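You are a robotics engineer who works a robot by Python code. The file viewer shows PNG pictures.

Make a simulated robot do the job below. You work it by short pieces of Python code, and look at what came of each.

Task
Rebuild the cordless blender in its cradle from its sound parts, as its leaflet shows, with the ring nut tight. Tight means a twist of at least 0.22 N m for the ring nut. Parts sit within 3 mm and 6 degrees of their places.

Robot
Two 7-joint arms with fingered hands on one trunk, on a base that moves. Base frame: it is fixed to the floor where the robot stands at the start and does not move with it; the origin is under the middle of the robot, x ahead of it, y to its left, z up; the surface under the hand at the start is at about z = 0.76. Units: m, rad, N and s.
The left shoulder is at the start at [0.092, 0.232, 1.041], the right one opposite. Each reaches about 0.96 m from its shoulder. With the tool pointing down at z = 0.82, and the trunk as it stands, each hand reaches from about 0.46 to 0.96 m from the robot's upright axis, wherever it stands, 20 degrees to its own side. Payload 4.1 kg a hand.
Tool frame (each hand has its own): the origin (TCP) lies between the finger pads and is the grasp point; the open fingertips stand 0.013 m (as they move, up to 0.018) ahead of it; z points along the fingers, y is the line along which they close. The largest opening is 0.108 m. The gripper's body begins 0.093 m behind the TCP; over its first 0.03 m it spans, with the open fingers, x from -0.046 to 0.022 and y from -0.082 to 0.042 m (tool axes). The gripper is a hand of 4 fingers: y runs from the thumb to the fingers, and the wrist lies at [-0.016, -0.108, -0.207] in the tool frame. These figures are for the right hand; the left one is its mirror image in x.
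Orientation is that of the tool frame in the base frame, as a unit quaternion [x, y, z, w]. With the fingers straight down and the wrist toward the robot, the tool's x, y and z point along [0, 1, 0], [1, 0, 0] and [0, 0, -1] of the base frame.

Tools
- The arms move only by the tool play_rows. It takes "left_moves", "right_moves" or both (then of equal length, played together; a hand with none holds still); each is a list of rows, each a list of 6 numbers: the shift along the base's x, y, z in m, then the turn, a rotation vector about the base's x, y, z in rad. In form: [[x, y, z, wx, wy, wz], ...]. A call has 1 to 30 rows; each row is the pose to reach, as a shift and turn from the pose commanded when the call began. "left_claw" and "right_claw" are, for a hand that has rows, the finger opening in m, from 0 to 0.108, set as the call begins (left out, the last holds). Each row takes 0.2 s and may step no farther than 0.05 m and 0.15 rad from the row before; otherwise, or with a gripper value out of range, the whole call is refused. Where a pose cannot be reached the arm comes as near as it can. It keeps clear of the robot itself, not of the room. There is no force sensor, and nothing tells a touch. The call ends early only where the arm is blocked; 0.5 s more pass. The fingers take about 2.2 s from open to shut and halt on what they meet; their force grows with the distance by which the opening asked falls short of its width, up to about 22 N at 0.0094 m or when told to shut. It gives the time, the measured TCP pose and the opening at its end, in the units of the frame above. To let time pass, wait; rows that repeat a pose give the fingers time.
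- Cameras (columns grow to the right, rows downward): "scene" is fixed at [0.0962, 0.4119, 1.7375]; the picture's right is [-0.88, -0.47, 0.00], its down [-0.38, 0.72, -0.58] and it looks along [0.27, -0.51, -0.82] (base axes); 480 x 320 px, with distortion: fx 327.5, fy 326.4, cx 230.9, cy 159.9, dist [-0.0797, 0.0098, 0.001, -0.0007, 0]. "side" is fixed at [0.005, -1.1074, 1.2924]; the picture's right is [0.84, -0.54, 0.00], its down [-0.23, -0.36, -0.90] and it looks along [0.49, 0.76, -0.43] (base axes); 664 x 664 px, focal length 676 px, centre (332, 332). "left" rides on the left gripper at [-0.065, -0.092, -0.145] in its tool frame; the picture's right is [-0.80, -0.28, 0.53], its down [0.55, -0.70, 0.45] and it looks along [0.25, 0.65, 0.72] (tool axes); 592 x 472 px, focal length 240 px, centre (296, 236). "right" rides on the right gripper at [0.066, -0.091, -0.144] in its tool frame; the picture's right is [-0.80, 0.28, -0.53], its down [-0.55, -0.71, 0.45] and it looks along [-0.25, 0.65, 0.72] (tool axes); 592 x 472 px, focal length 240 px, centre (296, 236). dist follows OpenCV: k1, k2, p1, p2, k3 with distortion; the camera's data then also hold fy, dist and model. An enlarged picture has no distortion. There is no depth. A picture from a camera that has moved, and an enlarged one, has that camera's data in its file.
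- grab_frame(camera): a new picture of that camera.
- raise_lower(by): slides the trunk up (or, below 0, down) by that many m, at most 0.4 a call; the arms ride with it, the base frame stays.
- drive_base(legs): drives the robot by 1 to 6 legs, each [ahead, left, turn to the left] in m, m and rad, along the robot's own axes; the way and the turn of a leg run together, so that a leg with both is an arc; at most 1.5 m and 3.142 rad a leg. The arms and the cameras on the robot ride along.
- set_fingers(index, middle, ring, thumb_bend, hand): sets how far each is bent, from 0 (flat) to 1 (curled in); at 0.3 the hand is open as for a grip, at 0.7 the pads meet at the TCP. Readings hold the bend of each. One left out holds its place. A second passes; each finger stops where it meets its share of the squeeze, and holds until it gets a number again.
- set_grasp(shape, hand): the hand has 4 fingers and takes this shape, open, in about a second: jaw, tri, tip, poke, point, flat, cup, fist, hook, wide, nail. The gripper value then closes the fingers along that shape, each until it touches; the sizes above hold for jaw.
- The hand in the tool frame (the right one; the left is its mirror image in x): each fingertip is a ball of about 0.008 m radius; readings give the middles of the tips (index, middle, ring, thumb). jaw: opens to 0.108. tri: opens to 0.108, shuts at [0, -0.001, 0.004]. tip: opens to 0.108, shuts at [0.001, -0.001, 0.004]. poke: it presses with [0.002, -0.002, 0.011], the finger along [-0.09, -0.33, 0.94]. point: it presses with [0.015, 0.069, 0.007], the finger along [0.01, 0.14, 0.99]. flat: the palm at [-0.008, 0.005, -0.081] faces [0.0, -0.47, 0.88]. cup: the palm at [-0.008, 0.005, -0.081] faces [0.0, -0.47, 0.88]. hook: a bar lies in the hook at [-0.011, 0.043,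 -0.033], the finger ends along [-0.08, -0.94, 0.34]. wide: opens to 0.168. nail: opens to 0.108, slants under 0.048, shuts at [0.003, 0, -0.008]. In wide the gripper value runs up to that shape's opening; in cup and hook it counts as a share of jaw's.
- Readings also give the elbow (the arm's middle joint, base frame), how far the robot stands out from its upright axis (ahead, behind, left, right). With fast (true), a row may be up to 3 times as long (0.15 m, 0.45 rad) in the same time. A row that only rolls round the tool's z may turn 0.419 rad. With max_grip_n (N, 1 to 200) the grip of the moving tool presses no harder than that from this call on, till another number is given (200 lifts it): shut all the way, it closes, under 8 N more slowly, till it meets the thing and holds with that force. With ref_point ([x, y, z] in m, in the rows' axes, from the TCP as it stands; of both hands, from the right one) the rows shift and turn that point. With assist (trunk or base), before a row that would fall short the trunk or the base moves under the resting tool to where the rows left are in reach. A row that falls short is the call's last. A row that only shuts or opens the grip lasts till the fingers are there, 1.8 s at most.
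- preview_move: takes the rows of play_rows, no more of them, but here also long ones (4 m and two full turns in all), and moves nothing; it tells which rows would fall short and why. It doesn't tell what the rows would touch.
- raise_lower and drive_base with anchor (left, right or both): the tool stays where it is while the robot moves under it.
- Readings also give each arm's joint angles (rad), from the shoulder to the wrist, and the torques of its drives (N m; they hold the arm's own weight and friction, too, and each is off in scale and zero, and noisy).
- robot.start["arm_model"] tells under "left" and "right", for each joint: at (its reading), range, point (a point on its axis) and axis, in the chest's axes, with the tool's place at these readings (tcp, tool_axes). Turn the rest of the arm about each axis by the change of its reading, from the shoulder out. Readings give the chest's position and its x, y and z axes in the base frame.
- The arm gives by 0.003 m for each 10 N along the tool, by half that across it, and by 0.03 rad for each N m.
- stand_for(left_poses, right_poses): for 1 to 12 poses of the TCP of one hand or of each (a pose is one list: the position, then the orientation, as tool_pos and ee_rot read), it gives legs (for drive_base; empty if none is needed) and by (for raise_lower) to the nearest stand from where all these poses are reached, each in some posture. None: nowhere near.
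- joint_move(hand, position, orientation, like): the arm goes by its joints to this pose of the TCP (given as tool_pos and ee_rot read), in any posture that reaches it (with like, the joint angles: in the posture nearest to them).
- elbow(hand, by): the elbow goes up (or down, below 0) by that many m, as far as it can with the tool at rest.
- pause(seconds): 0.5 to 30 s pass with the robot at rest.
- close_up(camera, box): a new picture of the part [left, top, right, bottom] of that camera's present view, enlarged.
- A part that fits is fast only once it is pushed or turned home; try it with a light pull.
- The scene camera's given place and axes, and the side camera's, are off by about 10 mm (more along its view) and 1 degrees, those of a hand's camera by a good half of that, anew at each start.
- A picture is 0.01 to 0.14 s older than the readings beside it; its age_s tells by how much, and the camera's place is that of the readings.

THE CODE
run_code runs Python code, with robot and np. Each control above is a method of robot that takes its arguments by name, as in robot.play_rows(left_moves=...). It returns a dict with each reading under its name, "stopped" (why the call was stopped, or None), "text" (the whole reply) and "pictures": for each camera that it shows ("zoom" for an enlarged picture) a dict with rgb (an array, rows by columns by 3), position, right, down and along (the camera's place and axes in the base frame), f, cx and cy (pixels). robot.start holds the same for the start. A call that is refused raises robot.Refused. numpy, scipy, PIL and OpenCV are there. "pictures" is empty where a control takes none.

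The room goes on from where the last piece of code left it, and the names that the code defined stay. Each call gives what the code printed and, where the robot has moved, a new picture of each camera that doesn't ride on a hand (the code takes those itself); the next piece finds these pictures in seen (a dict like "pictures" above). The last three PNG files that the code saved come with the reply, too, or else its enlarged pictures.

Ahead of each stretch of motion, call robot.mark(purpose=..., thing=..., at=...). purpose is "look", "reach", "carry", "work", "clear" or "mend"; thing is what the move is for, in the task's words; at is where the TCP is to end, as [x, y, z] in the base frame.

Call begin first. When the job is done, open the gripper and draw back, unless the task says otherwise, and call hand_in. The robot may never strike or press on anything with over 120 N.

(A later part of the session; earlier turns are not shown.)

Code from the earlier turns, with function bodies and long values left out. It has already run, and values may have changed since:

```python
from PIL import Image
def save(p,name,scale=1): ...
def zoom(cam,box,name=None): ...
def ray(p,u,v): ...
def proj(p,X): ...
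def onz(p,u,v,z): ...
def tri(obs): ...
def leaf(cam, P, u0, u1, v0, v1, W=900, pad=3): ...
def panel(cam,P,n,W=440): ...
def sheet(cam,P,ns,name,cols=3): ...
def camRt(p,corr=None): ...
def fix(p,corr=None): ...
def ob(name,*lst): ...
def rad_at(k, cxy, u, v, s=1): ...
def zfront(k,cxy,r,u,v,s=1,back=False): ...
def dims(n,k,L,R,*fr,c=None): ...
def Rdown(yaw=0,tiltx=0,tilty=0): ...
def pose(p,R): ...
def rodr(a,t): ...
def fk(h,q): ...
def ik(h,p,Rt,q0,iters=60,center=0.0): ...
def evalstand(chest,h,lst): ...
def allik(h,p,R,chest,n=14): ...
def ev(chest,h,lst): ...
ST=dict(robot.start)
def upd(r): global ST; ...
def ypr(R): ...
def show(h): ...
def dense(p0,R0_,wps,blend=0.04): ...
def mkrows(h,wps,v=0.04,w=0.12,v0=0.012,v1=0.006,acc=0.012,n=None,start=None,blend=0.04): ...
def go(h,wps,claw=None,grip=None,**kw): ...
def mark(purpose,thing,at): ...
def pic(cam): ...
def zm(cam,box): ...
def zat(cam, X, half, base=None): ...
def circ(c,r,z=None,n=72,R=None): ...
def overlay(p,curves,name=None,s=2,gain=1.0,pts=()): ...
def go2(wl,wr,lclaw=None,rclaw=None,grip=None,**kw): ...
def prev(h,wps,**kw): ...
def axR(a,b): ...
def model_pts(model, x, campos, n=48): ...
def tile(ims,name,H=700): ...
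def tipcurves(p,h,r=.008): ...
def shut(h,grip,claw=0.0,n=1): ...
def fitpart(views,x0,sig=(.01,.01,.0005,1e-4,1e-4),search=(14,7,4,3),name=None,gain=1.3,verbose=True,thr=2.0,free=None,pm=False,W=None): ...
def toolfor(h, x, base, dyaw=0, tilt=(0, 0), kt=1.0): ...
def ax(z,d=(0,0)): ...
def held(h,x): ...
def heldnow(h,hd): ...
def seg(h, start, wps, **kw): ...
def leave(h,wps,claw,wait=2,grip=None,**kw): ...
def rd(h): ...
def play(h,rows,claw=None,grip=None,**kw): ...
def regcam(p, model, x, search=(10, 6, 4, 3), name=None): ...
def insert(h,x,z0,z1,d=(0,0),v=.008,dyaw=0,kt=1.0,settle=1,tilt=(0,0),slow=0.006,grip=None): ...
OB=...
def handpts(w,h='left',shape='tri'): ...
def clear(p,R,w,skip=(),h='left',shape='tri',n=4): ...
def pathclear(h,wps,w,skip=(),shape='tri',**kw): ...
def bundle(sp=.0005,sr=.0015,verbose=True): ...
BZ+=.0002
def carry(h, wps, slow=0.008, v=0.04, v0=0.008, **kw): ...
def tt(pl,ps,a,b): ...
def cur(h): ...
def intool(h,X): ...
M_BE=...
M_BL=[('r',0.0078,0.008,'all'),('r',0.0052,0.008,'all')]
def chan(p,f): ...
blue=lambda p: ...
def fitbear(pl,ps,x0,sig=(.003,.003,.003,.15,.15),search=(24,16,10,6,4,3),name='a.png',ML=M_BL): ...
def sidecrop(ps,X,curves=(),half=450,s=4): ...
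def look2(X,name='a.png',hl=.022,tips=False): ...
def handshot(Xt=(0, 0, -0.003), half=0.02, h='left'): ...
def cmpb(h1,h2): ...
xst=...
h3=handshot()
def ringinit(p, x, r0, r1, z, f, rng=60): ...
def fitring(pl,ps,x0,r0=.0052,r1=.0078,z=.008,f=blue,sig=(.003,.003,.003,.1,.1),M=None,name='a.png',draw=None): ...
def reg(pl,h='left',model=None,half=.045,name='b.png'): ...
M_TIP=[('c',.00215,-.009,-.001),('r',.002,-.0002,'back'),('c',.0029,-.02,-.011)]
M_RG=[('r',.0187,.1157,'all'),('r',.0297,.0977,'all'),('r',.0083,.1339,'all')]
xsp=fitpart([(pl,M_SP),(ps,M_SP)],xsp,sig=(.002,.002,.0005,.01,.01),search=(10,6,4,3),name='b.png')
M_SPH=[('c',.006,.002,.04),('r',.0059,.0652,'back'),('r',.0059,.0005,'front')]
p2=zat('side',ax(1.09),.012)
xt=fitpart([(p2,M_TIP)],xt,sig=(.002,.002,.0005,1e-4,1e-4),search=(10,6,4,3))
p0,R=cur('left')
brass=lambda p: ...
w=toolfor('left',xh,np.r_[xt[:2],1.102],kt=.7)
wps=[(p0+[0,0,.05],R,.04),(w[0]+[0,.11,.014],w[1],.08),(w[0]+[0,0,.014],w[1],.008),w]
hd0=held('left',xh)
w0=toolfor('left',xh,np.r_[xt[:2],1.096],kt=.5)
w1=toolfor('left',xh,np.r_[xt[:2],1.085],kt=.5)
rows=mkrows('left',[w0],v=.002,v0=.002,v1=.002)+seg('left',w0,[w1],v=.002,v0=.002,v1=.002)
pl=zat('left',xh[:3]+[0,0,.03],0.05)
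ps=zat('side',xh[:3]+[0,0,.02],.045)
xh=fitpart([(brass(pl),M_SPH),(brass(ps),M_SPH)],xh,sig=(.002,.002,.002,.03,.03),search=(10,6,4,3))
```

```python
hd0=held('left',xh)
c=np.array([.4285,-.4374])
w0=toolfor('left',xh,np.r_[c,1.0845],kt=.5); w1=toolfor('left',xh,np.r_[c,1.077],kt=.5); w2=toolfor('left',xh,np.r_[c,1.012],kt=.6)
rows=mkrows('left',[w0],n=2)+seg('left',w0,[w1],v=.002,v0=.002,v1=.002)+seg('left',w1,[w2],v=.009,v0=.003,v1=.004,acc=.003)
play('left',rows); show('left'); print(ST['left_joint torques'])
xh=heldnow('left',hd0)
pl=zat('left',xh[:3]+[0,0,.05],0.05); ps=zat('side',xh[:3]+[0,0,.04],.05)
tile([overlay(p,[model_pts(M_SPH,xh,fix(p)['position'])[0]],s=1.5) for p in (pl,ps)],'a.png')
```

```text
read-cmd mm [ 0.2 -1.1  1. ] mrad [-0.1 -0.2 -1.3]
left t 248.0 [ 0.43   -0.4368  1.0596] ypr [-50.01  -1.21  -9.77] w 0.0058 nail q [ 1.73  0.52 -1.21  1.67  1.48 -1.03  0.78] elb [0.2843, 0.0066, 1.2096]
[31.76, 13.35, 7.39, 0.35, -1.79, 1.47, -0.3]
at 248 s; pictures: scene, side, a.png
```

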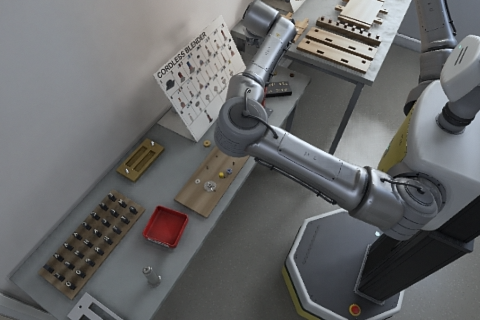

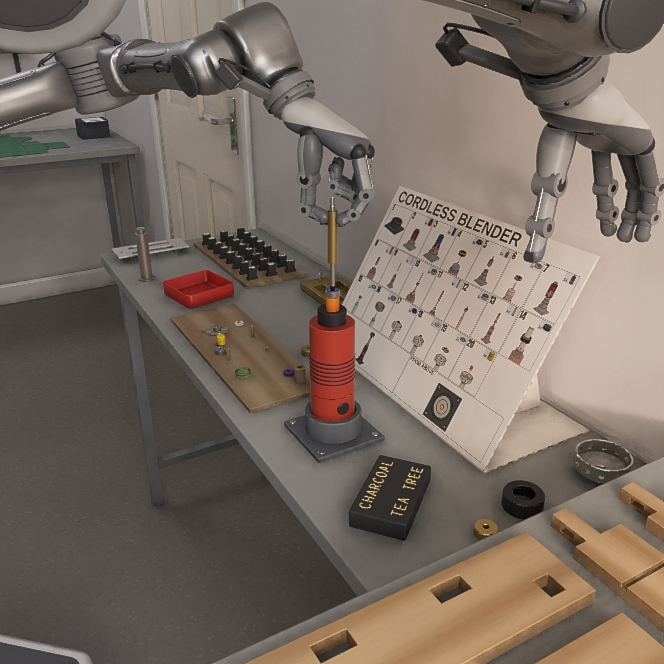

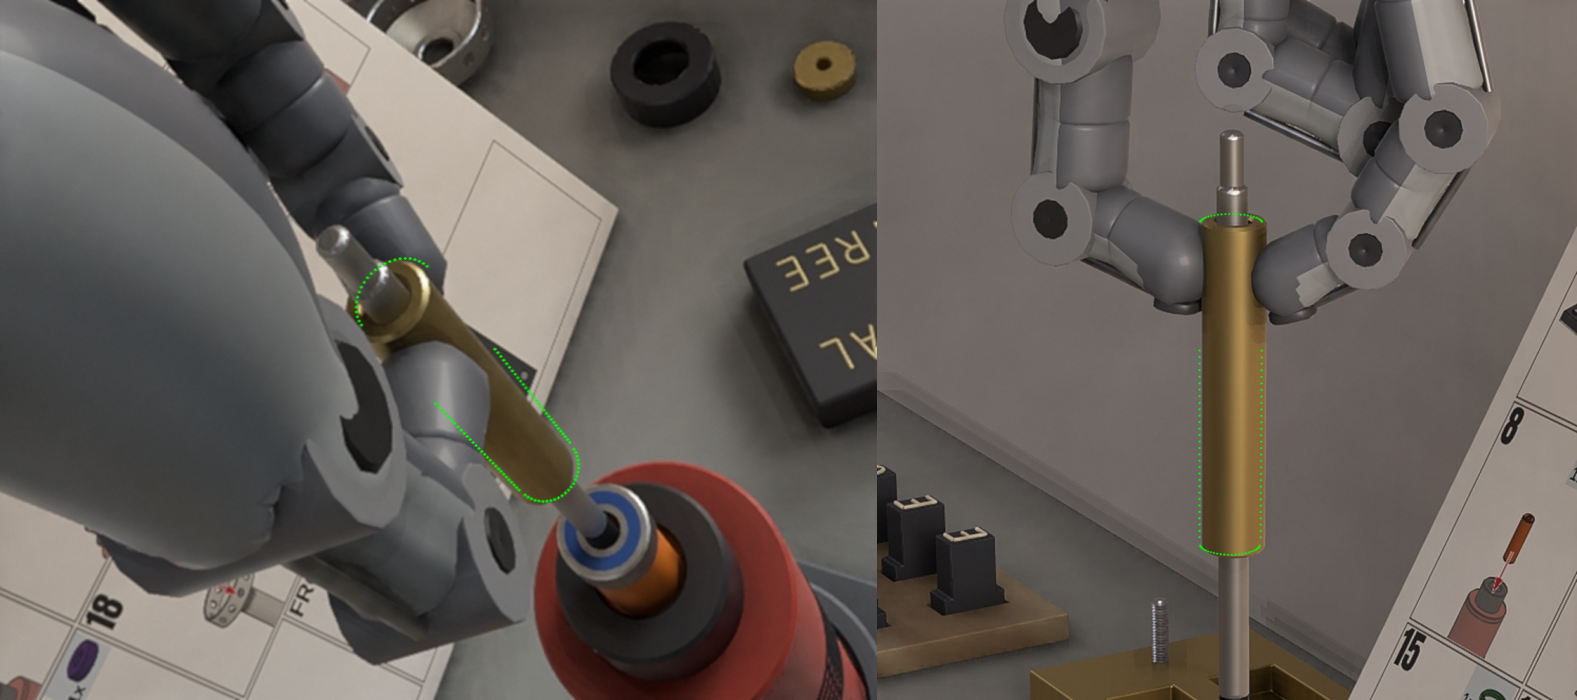

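```python
w1=toolfor('left',xh,np.r_[c,.981],kt=0); w2=toolfor('left',xh,np.r_[c,.9738],kt=0)
rows=mkrows('left',[w1],v=.008,v0=.004,v1=.002,acc=.003)+seg('left',w1,[w2],v=.002,v0=.002,v1=.002)
play('left',rows); show('left'); print(ST['left_joint torques'])
ps=zat('side',ax(1.02),.06)
M_SPF=[('c',.006,.002,.04),('r',.0059,.0657,'back'),('r',.0059,.0005,'front')]
y=fitpart([(brass(ps),M_SPF)],np.r_[c,.9752,0,0],sig=(.0005,.0005,.002,.01,.01),search=(6,4,3))
pl=zat('left',ax(1.03),0.05)
tile([pl['rgb'],overlay(ps,[model_pts(M_SPF,y,fix(ps)['position'])[0]],s=1.5)],'a.png')
# second bearing
ps=zat('side',[.3887,-.139,.775],0.012)
x=fitpart([(blue(ps),M_BL)],np.r_[.3887,-.139,BZ,0,0],sig=(.002,.002,.0001,1e-4,1e-4),search=(8,6,4,3))
Image.fromarray(sidecrop(ps,x[:3],[model_pts(M_BE,x,fix(ps)['position'])[0]],half=500,s=3)).save('b.png')
```

```text
read-cmd mm [-0.7 -0.3  1.5] mrad [0.1 0.1 3.1]
left t 250.5 [ 0.43   -0.4368  1.0214] ypr [-50.01  -1.21  -9.77] w 0.0068 nail q [ 1.7   0.52 -1.26  1.7   1.42 -0.98  0.81] elb [0.2854, 0.0111, 1.1898]
[31.0, 12.76, 5.38, 0.24, -1.35, 0.92, -0.54]
fit [ 0.4285 -0.4373  0.9751] tilt deg [-0.22 -0.03] med px [('side', 0.54, 101)]
fit [ 0.3889 -0.1391  0.7682] tilt deg [0. 0.] med px [('side', 0.4, 96)]
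at 251 s; pictures: scene, side, a.png, b.png
```

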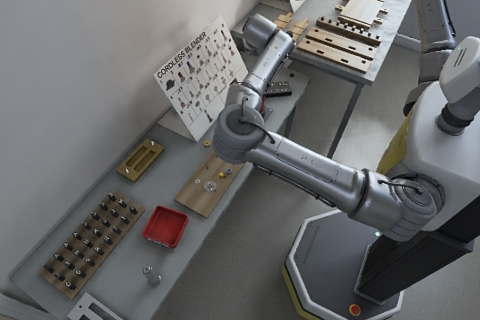

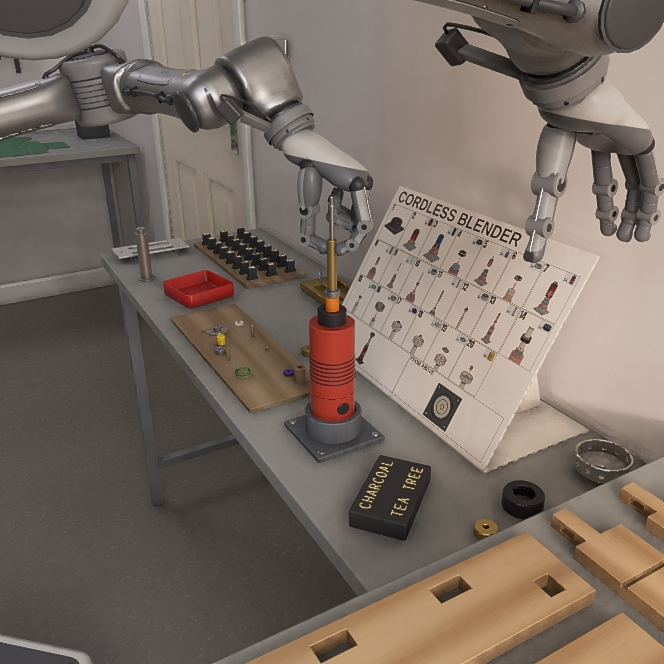

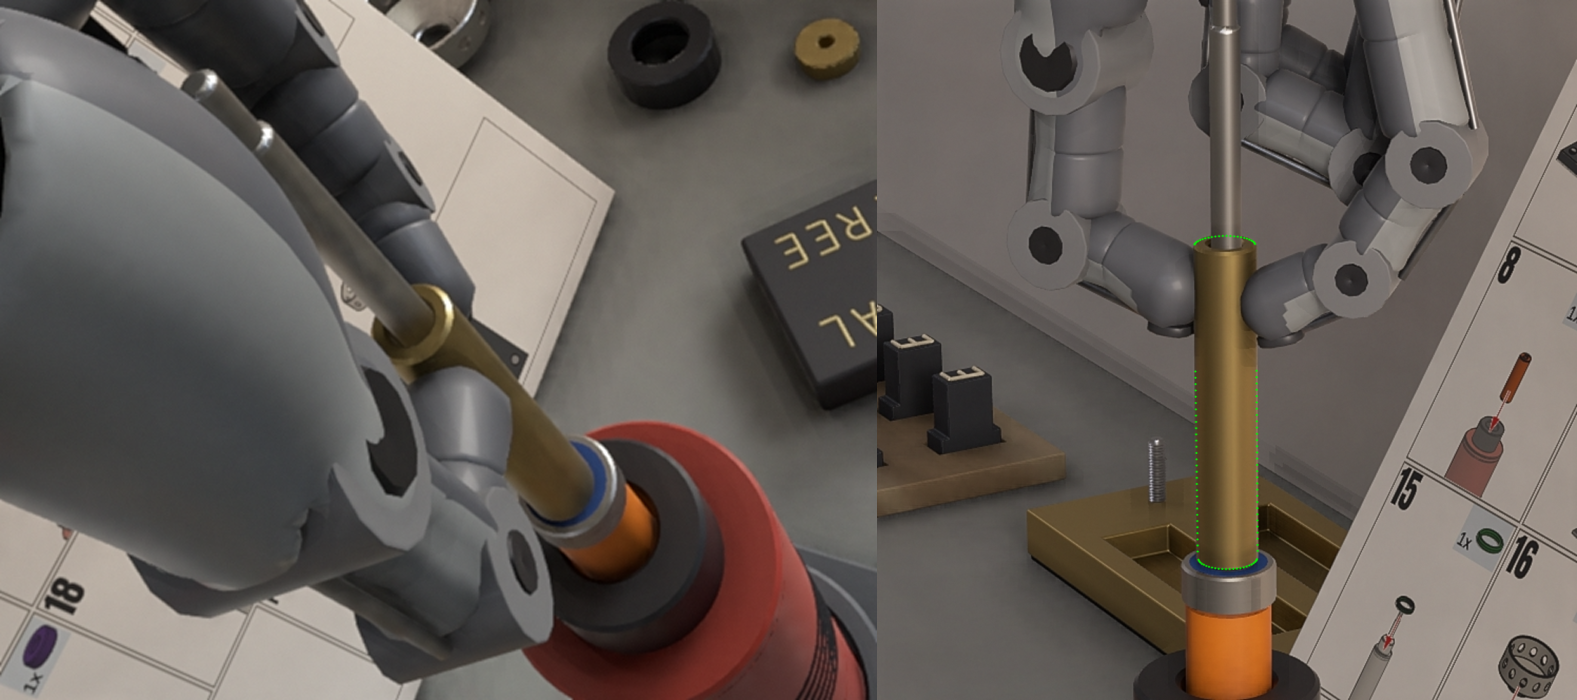

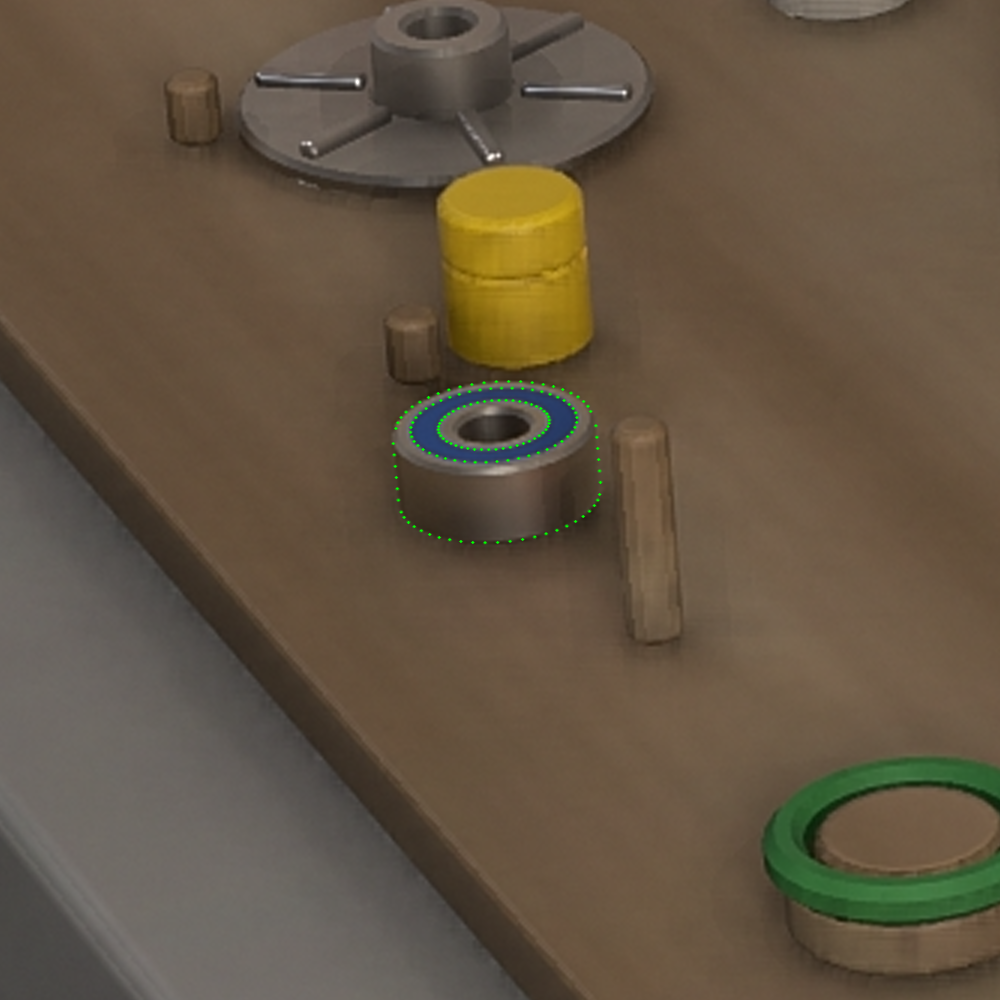

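```python
p0,R0=cur('left'); ux=R0[:,0]*[1,1,0]; ux/=np.linalg.norm(ux)
mark('clear','spacer',p0+ux*.035)
leave('left',[(p0+ux*.035+[0,.004,.0],R0)],claw=.029,wait=2,grip=22,v=.02,v0=.006,v1=.015)
R=Rdown(-50,0,0); NT=np.array([-0.0016,-0.0005,0])
g=np.r_[x[:2],BZ+.003]-R@NT
OB['coupeg']=(np.array([.3899,-.1727]),.003,.790)
mark('reach','bearing',g)
wps=[(p0+ux*.04+[0,.09,-.02],R0,.05),(g+[0,0,.085],R,.05),(g+[0,0,.020],R)]
rows=mkrows('left',wps,v=.04,v0=.02,v1=.004)+seg('left',wps[-1],[(g+[0,0,.012],R)],v=.003,v0=.003,v1=.002)
play('left',rows); show('left'); print(ST['left_fingertips'])
pl=zat('left',x[:3]+[0,0,.008],0.03); ps=zat('side',x[:3]+[0,0,.012],0.012)
x1=fitpart([(blue(pl),M_BL)],x,sig=(.003,.003,1e-5,1e-4,1e-4),search=(16,10,6,4,3)); print(intool('left',x1+[0,0,.008,0,0]))
tile([overlay(pl,tipcurves(pl,'left',.0075)+[model_pts(M_BE,x1,fix(pl)['position'])[0]],s=1.5),sidecrop(ps,x[:3]+[0,0,.012],tipcurves(ps,'left',.0075))],'a.png')
```

```text
read-cmd mm [ 0.5 -0.1  0.5] mrad [1.9 0.5 0.4]
left t 253.0 [ 0.4569 -0.4104  1.0214] ypr [-50.01  -1.21  -9.77] w 0.0284 nail q [ 1.67  0.55 -1.24  1.66  1.47 -0.98  0.71] elb [0.2862, 0.0219, 1.1871]
  read-cmd mm [-0.5  1.3  1.2] mrad [-1.1  2.4 -1.4]
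left t 256.5 [ 0.3905 -0.1385  0.7832] ypr [-50.01   0.01  -0.  ] w 0.0285 nail q [ 1.09  1.08 -1.4   2.17  0.85 -0.78  0.69] elb [0.1695, 0.2568, 1.0583]
[[-0.0005, 0.0214, -0.0071], [0.0087, -0.0045, -0.0508], [0.0267, -0.0073, -0.0601], [-0.0001, -0.0238, -0.0088]]
fit [ 0.3897 -0.1404  0.7682] tilt deg [-0.  0.] med px [('left', 0.43, 96)]
[-2.5  1.8  7.1 -1.8  0.9  7. ]
at 256 s; pictures: scene, side, a.png
```

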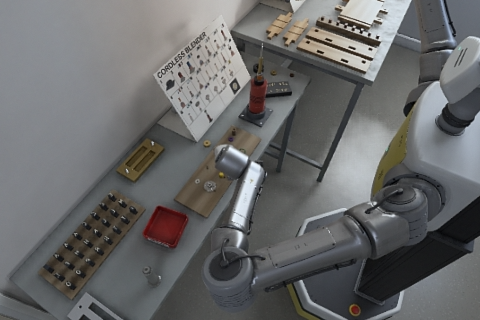

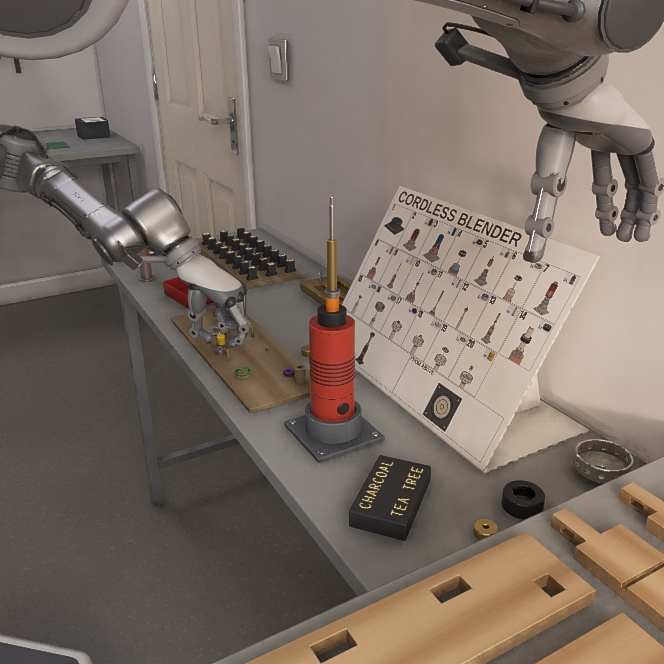

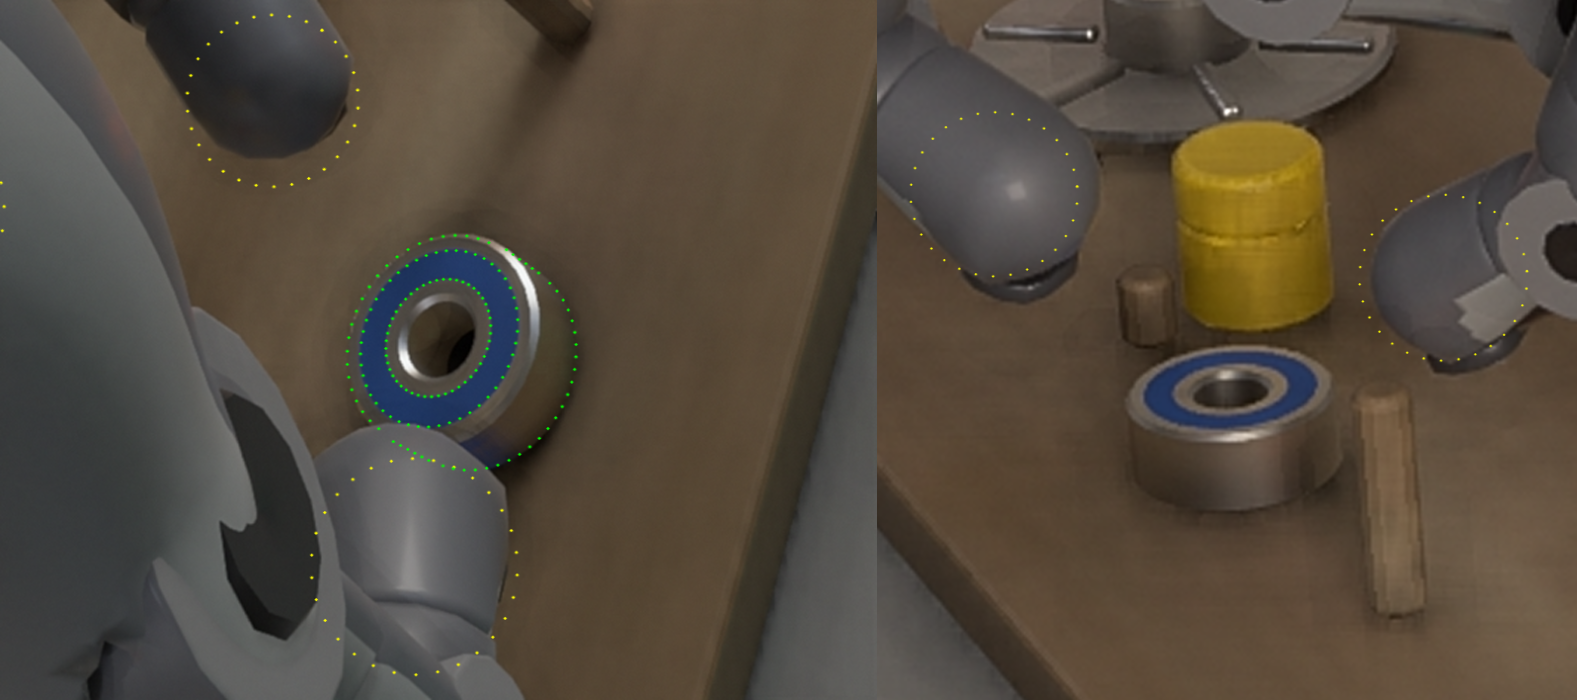

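```python
p0,R=cur('left')
g=p0+[0,0,-.0124]-.0006*R[:,0]
go('left',[(g,R)],v=.004,v0=.004,v1=.002)
shut('left',8)
mark('carry','bearing',ax(1.045))
play('left',[[0,0,z,0,0,0] for z in (.003,.007,.011,.015,.019,.022)]); show('left'); print(ST['left_fingertips'])
X=np.r_[x[:2],BZ+.020]
pl=zat('left',X+[0,0,.008],.022); ps=zat('side',X,0.012)
xh=fitring(pl,ps,np.r_[X,0,0],name='b.png'); print(intool('left',xh)); hd0=held('left',xh); print(hd0)
h1=handshot(); cmpb(h3,h1); tile([h1['rgb'],sidecrop(ps,xh[:3]+[0,0,.008],half=520,s=8)],'a.png')
```

```text
read-cmd mm [-0.4  0.4  1. ] mrad [-1.1  2.4 -1.4]
left t 257.5 [ 0.39   -0.1389  0.7708] ypr [-50.01   0.01  -0.  ] w 0.0285 nail q [ 1.07  1.06 -1.4   2.16  0.82 -0.77  0.69] elb [0.1694, 0.2514, 1.0445]
  read-cmd mm [-0.3 -0.9  2.4] mrad [-1.6 -2.  -1.4]
left t 259.0 [ 0.39   -0.1389  0.7708] ypr [-50.01   0.01  -0.  ] w 0.0135 nail q [ 1.07  1.06 -1.4   2.16  0.82 -0.77  0.69] elb [0.1719, 0.2486, 1.0469]
[[-0.0034, 0.0136, -0.0084], [0.0085, -0.0041, -0.0567], [0.027, -0.0073, -0.0653], [-0.0007, -0.0155, -0.0091]] [0.72, 0.97, 0.98, 0.3]
  read-cmd mm [-0.  -0.4  0.9] mrad [-1.6 -2.  -1.4]
left t 260.5 [ 0.39   -0.1389  0.7928] ypr [-50.01   0.01  -0.  ] w 0.0099 nail q [ 1.1   1.09 -1.39  2.19  0.87 -0.79  0.69] elb [0.1693, 0.2494, 1.0615]
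[[-0.0031, 0.0128, -0.007], [0.0106, -0.0029, -0.0597], [0.0274, -0.0047, -0.0672], [-0.0002, -0.0141, -0.0086]]
  tri err [array([5. , 1.7]), array([ 1.6, -1.6])]
fit [ 0.3895 -0.1404  0.7868] tilt deg [-0.41 -7.86] med px [('left', 0.27, 68), ('side', 1.5, 69)]
[-1.4  0.   5.8 -1.4  0.8  6. ]
(array([-0.0014,  0.0008,  0.006 ]), array([-0.0933,  0.1001, -0.9906]))
[[ 302.9  201.3 3687.   352.   162. ]
 [ 317.2  197.7 4065.   368.   153. ]]
at 261 s; pictures: scene, side, b.png, a.png
```

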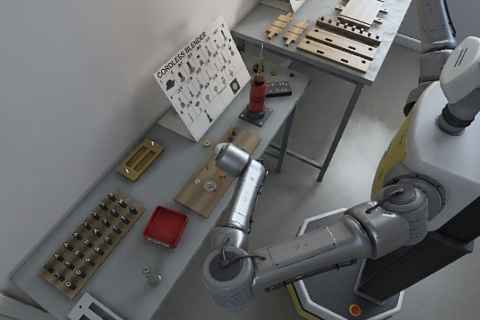

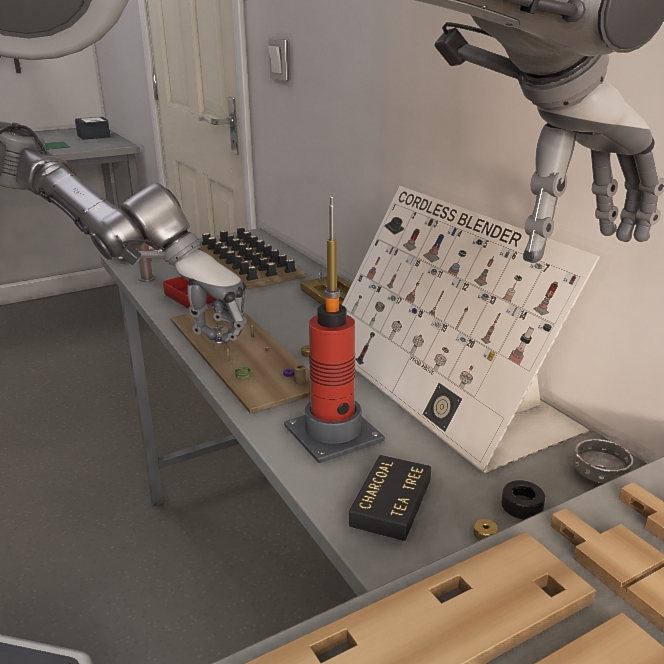

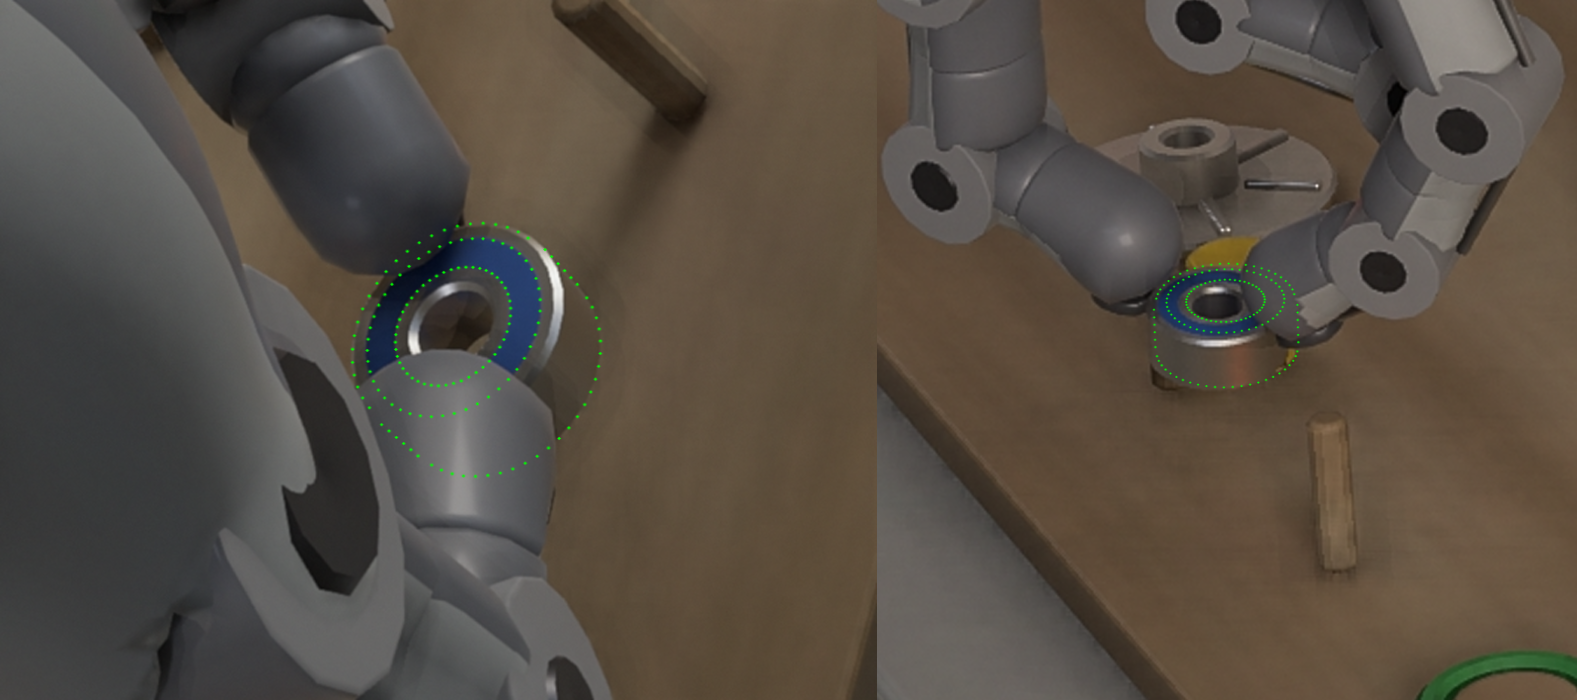

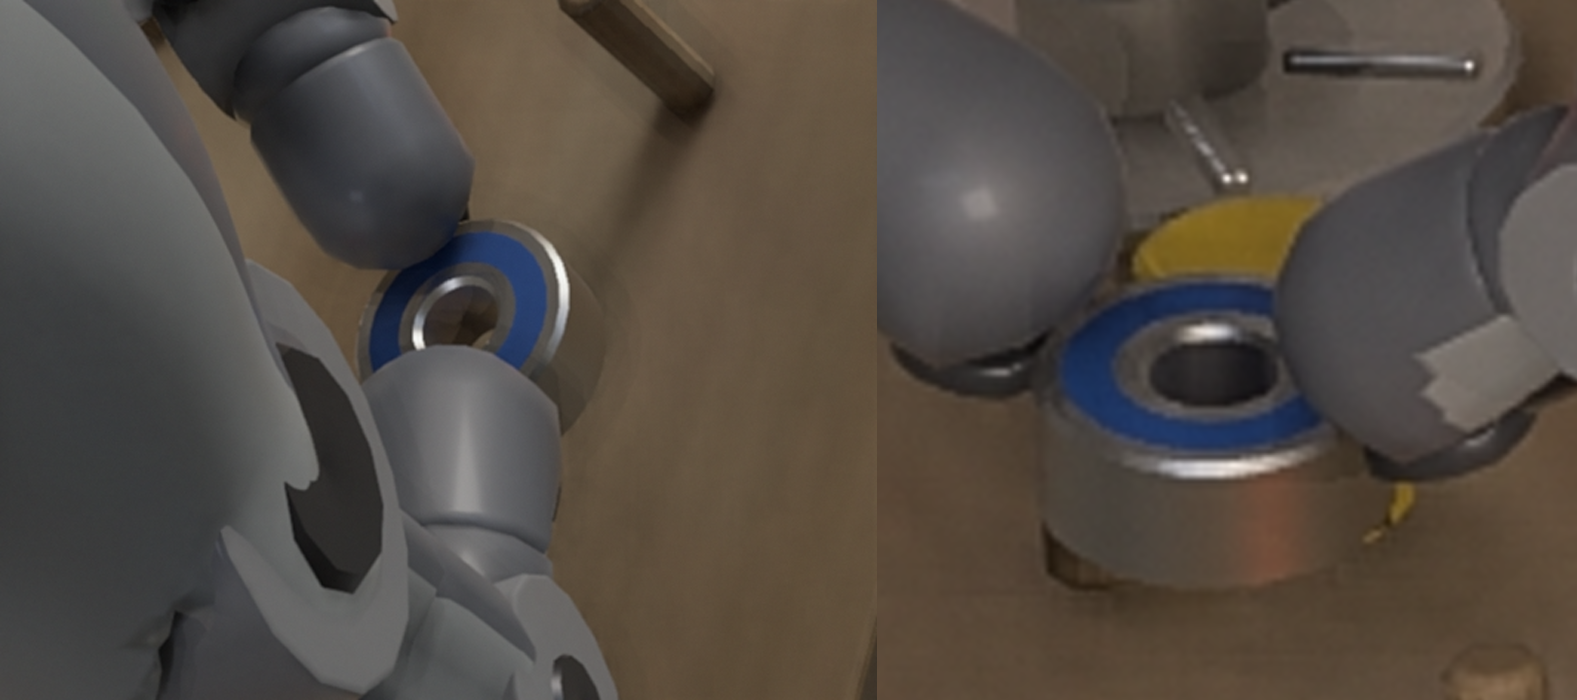

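```python
p0,R=cur('left'); OB.pop('bearB',None)
mark('carry','bearing',xst[:3]+[0,0,.005])
w=toolfor('left',xh,xst[:3]+[0,0,.0045],kt=.6)
wps=[(p0+[0.004,0,.02],R,.015),(w[0]+[-.01,.03,.012],w[1],.02),(w[0]+[0,0,.010],w[1],.006),w]
carry('left',wps,slow=.004,v=.03,v0=.005); print(ST['left_fingertips'])
h2=handshot(); cmpb(h1,h2)
xh=heldnow('left',hd0)
pl=zat('left',xh[:3]+[0,0,.008],.022); ps=zat('side',xh[:3],0.012)
xh=fitring(pl,ps,xh,name='b.png'); print(intool('left',xh), xh[:3]-xst[:3])
```

```text
read-cmd mm [-0.4 -0.7  1.8] mrad [ 0.   4.7 -2.9]
left t 263.6 [ 0.4548 -0.2979  0.8042] ypr [-49.9   -3.45  -3.22] w 0.01 nail q [ 1.24  0.7  -1.38  1.86  0.91 -0.81  0.76] elb [0.2536, 0.1255, 1.0378]
[[-0.0025, 0.0129, -0.0065], [0.0091, -0.0028, -0.0601], [0.027, -0.006, -0.0665], [-0.0002, -0.0141, -0.0086]]
[[ 317.2  197.7 4065.   368.   153. ]
 [ 315.5  201.3 4177.   369.   159. ]]
  tri err [array([5.8, 2.7]), array([ 2.1, -2.1])]
fit [ 0.4544 -0.3     0.7989] tilt deg [-2.12 -3.1 ] med px [('left', 0.27, 69), ('side', 1.65, 77)]
[-0.8  0.3  6.  -1.3  1.   5.4] [ 0.0002 -0.      0.0051]
at 264 s; pictures: scene, side, b.png
```

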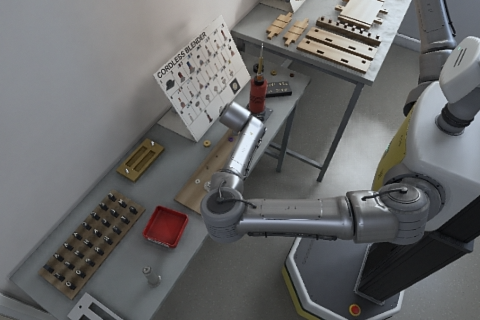

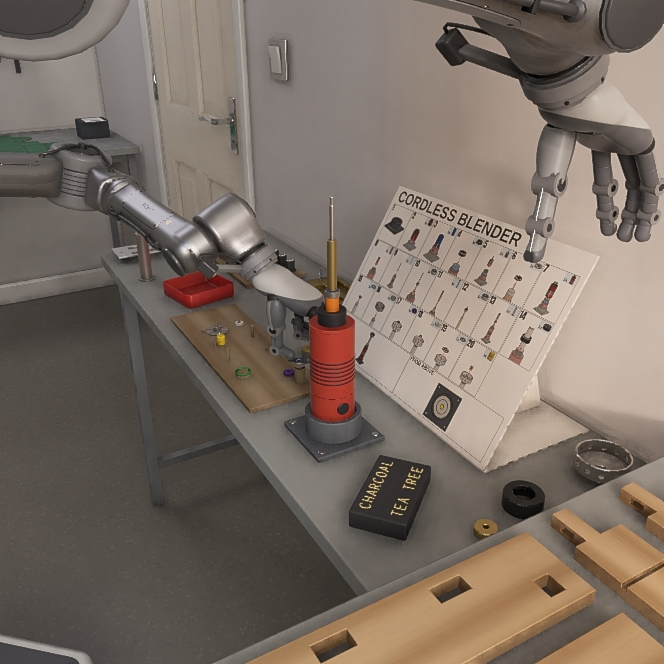

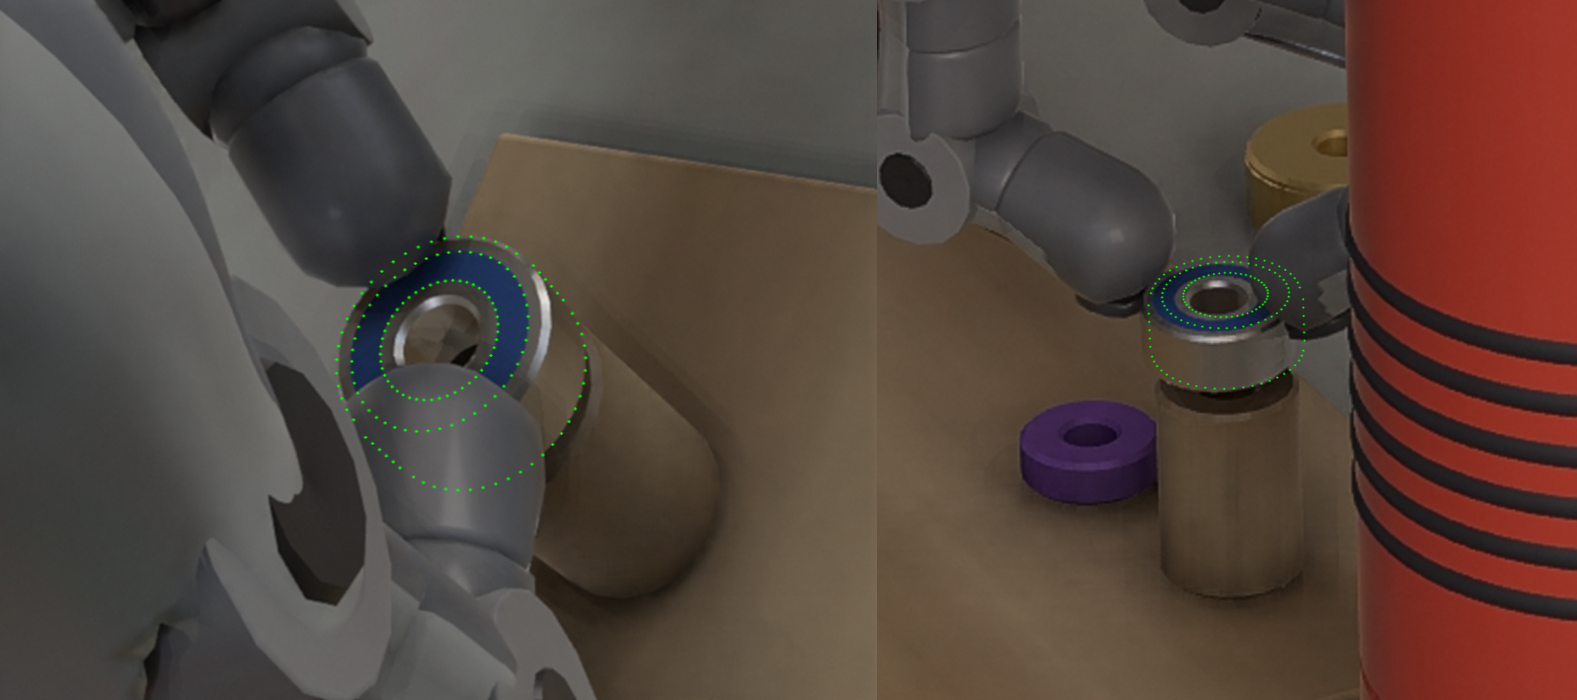

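```python
w=toolfor('left',xh,xst[:3]+[.0007,0,-.0004],kt=.5)
go('left',[w],v=.002,v0=.002,v1=.002)
R=Rdown(-50,-1,-10); NB=np.array([-0.0017,-0.0003,-0.0083])
g=xst[:3]+[0,0,.0042]-R@NB
leave('left',[(g,R)],claw=.027,wait=2,grip=22,v=.005,v0=.004,v1=.002,w=.1); print(ST['left_fingertips'])
pl=zat('left',xst[:3]+[0,0,.006],.025); ps=zat('side',xst[:3],0.012)
xb=fitring(pl,ps,np.r_[xst[:3],0,0],sig=(.002,.002,.0005,.01,.01)); print(intool('left',xb[:3]+[0,0,.004]))
```

```text
read-cmd mm [-0.3 -0.5  1.8] mrad [-2.4 -3.2 -3.3]
left t 264.6 [ 0.4554 -0.2978  0.7986] ypr [-49.78  -3.95  -5.03] w 0.0108 nail q [ 1.22  0.7  -1.37  1.85  0.92 -0.78  0.74] elb [0.2536, 0.1284, 1.0334]
  read-cmd mm [ 0.5 -1.2  1.5] mrad [ 1.5  1.4 -0.4]
left t 266.8 [ 0.4547 -0.3002  0.7896] ypr [-49.83  -0.99 -10.  ] w 0.0266 nail q [ 1.24  0.68 -1.38  1.79  1.09 -0.76  0.67] elb [0.258, 0.1203, 1.0356]
[[-0.0016, 0.0218, -0.0065], [0.0092, -0.0039, -0.0511], [0.0266, -0.0076, -0.0595], [0.0, -0.0224, -0.0093]]
  tri err [array([2.3, 1.3]), array([ 0.9, -0.8])]
fit [ 0.454  -0.3005  0.7951] tilt deg [-0.07  0.05] med px [('left', 0.25, 94), ('side', 1.2, 96)]
[-2.2 -1.8 -8.9 -2.4 -0.  -9.2]
at 267 s; pictures: scene, side, a.png
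```

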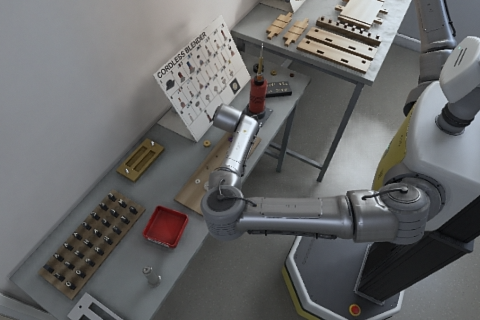

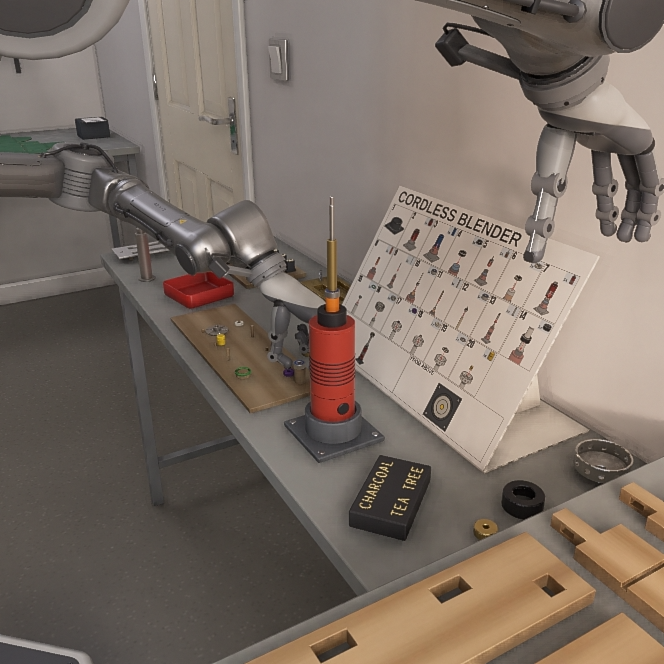

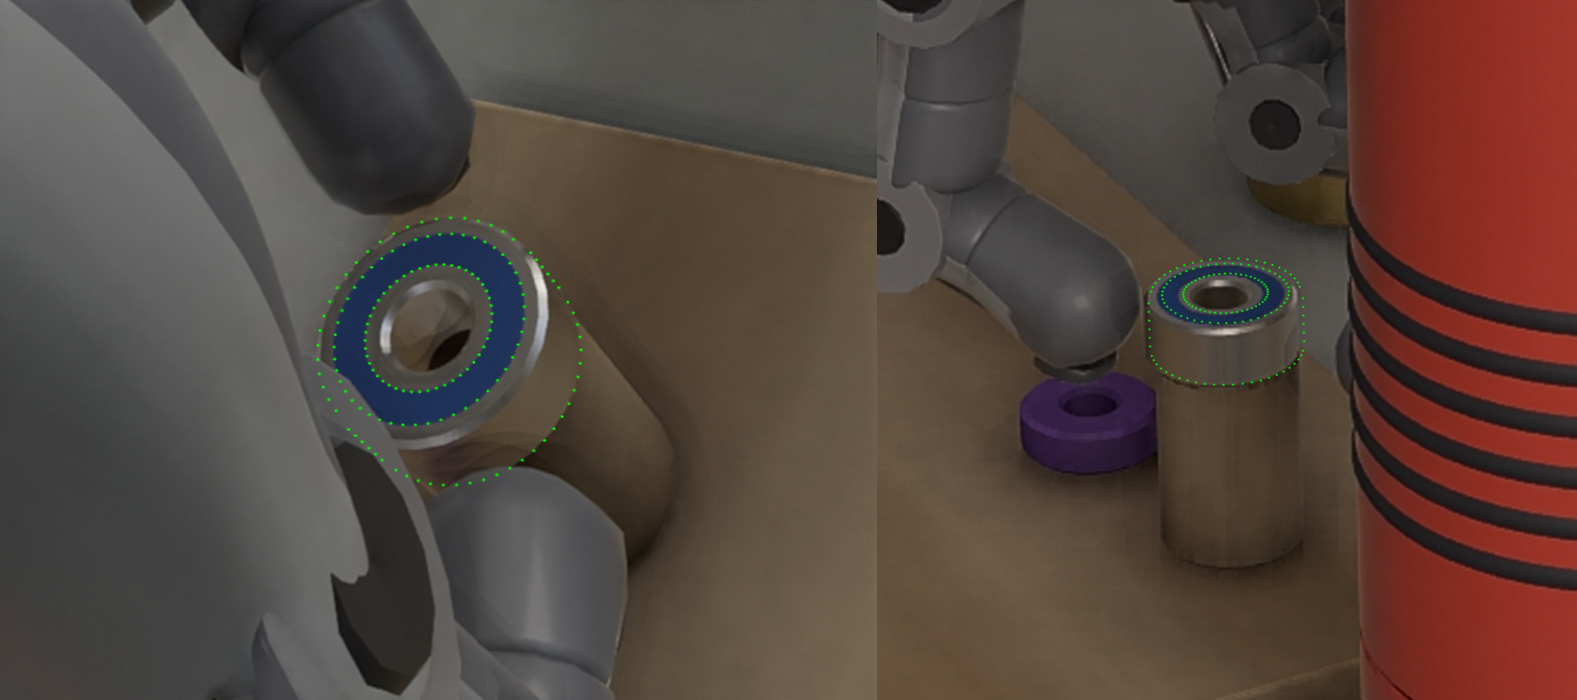

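```python
shut('left',6)
mark('carry','bearing',ax(1.037))
play('left',[[0,0,.003,0,0,0],[0,0,.008,0,0,0],[0,0,.014,0,0,0],[0,0,.018,0,0,0]]); show('left'); print(ST['left_fingertips'])
X=xst[:3]+[0,0,.018]
pl=zat('left',X+[0,0,.006],.025); ps=zat('side',X,0.012)
xh=fitring(pl,ps,np.r_[X,0,0]); print(intool('left',xh),intool('left',xh[:3]+[0,0,.004])); hd0=held('left',xh); print(hd0); h1=handshot()
p2=zat('side',ax(1.09),.012); pc=zat('scene',ax(1.09),.03); xt=fitpart([(p2,M_TIP),(pc,M_TIP)],xt,sig=(.002,.002,.0005,1e-4,1e-4),search=(10,6,4,3),name='b.png')
```

```text
read-cmd mm [ 0.5 -0.7  1.7] mrad [ 4.   0.2 -0.5]
left t 268.1 [ 0.4547 -0.3002  0.7896] ypr [-49.83  -0.99 -10.  ] w 0.0141 nail q [ 1.24  0.68 -1.38  1.79  1.09 -0.76  0.67] elb [0.258, 0.1203, 1.0356]
[[-0.003, 0.0142, -0.0082], [0.0089, -0.0042, -0.056], [0.0267, -0.0068, -0.0642], [-0.0003, -0.0159, -0.0095]] [0.72, 0.96, 0.98, 0.29]
  read-cmd mm [-0.9 -0.2  1.8] mrad [ 2.2 -0.5 -0.4]
left t 269.3 [ 0.4547 -0.3002  0.8076] ypr [-49.83  -0.99 -10.  ] w 0.0146 nail q [ 1.26  0.7  -1.36  1.81  1.12 -0.78  0.67] elb [0.2615, 0.1214, 1.0474]
[[-0.003, 0.0142, -0.0082], [0.0091, -0.0021, -0.064], [0.0278, -0.0049, -0.07], [-0.0011, -0.0152, -0.0091]]
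  tri err [array([2.5, 1.5]), array([ 1. , -0.8])]
fit [ 0.4552 -0.3007  0.8138] tilt deg [0.1  0.11] med px [('left', 0.31, 88), ('side', 1.26, 96)]
[-0.3  0.8 -5.5 -1.   0.9 -6.2] [ -1.    0.9  -9.5  -1.7   1.  -10.1]
(array([-0.001 ,  0.0009, -0.0062]), array([-0.1711,  0.0169, -0.9851]))
fit [ 0.4285 -0.438   1.0934] tilt deg [0. 0.] med px [('side', 0.56, 50), ('scene', 1.2, 50)]
at 269 s; pictures: scene, side, a.png, b.png
```

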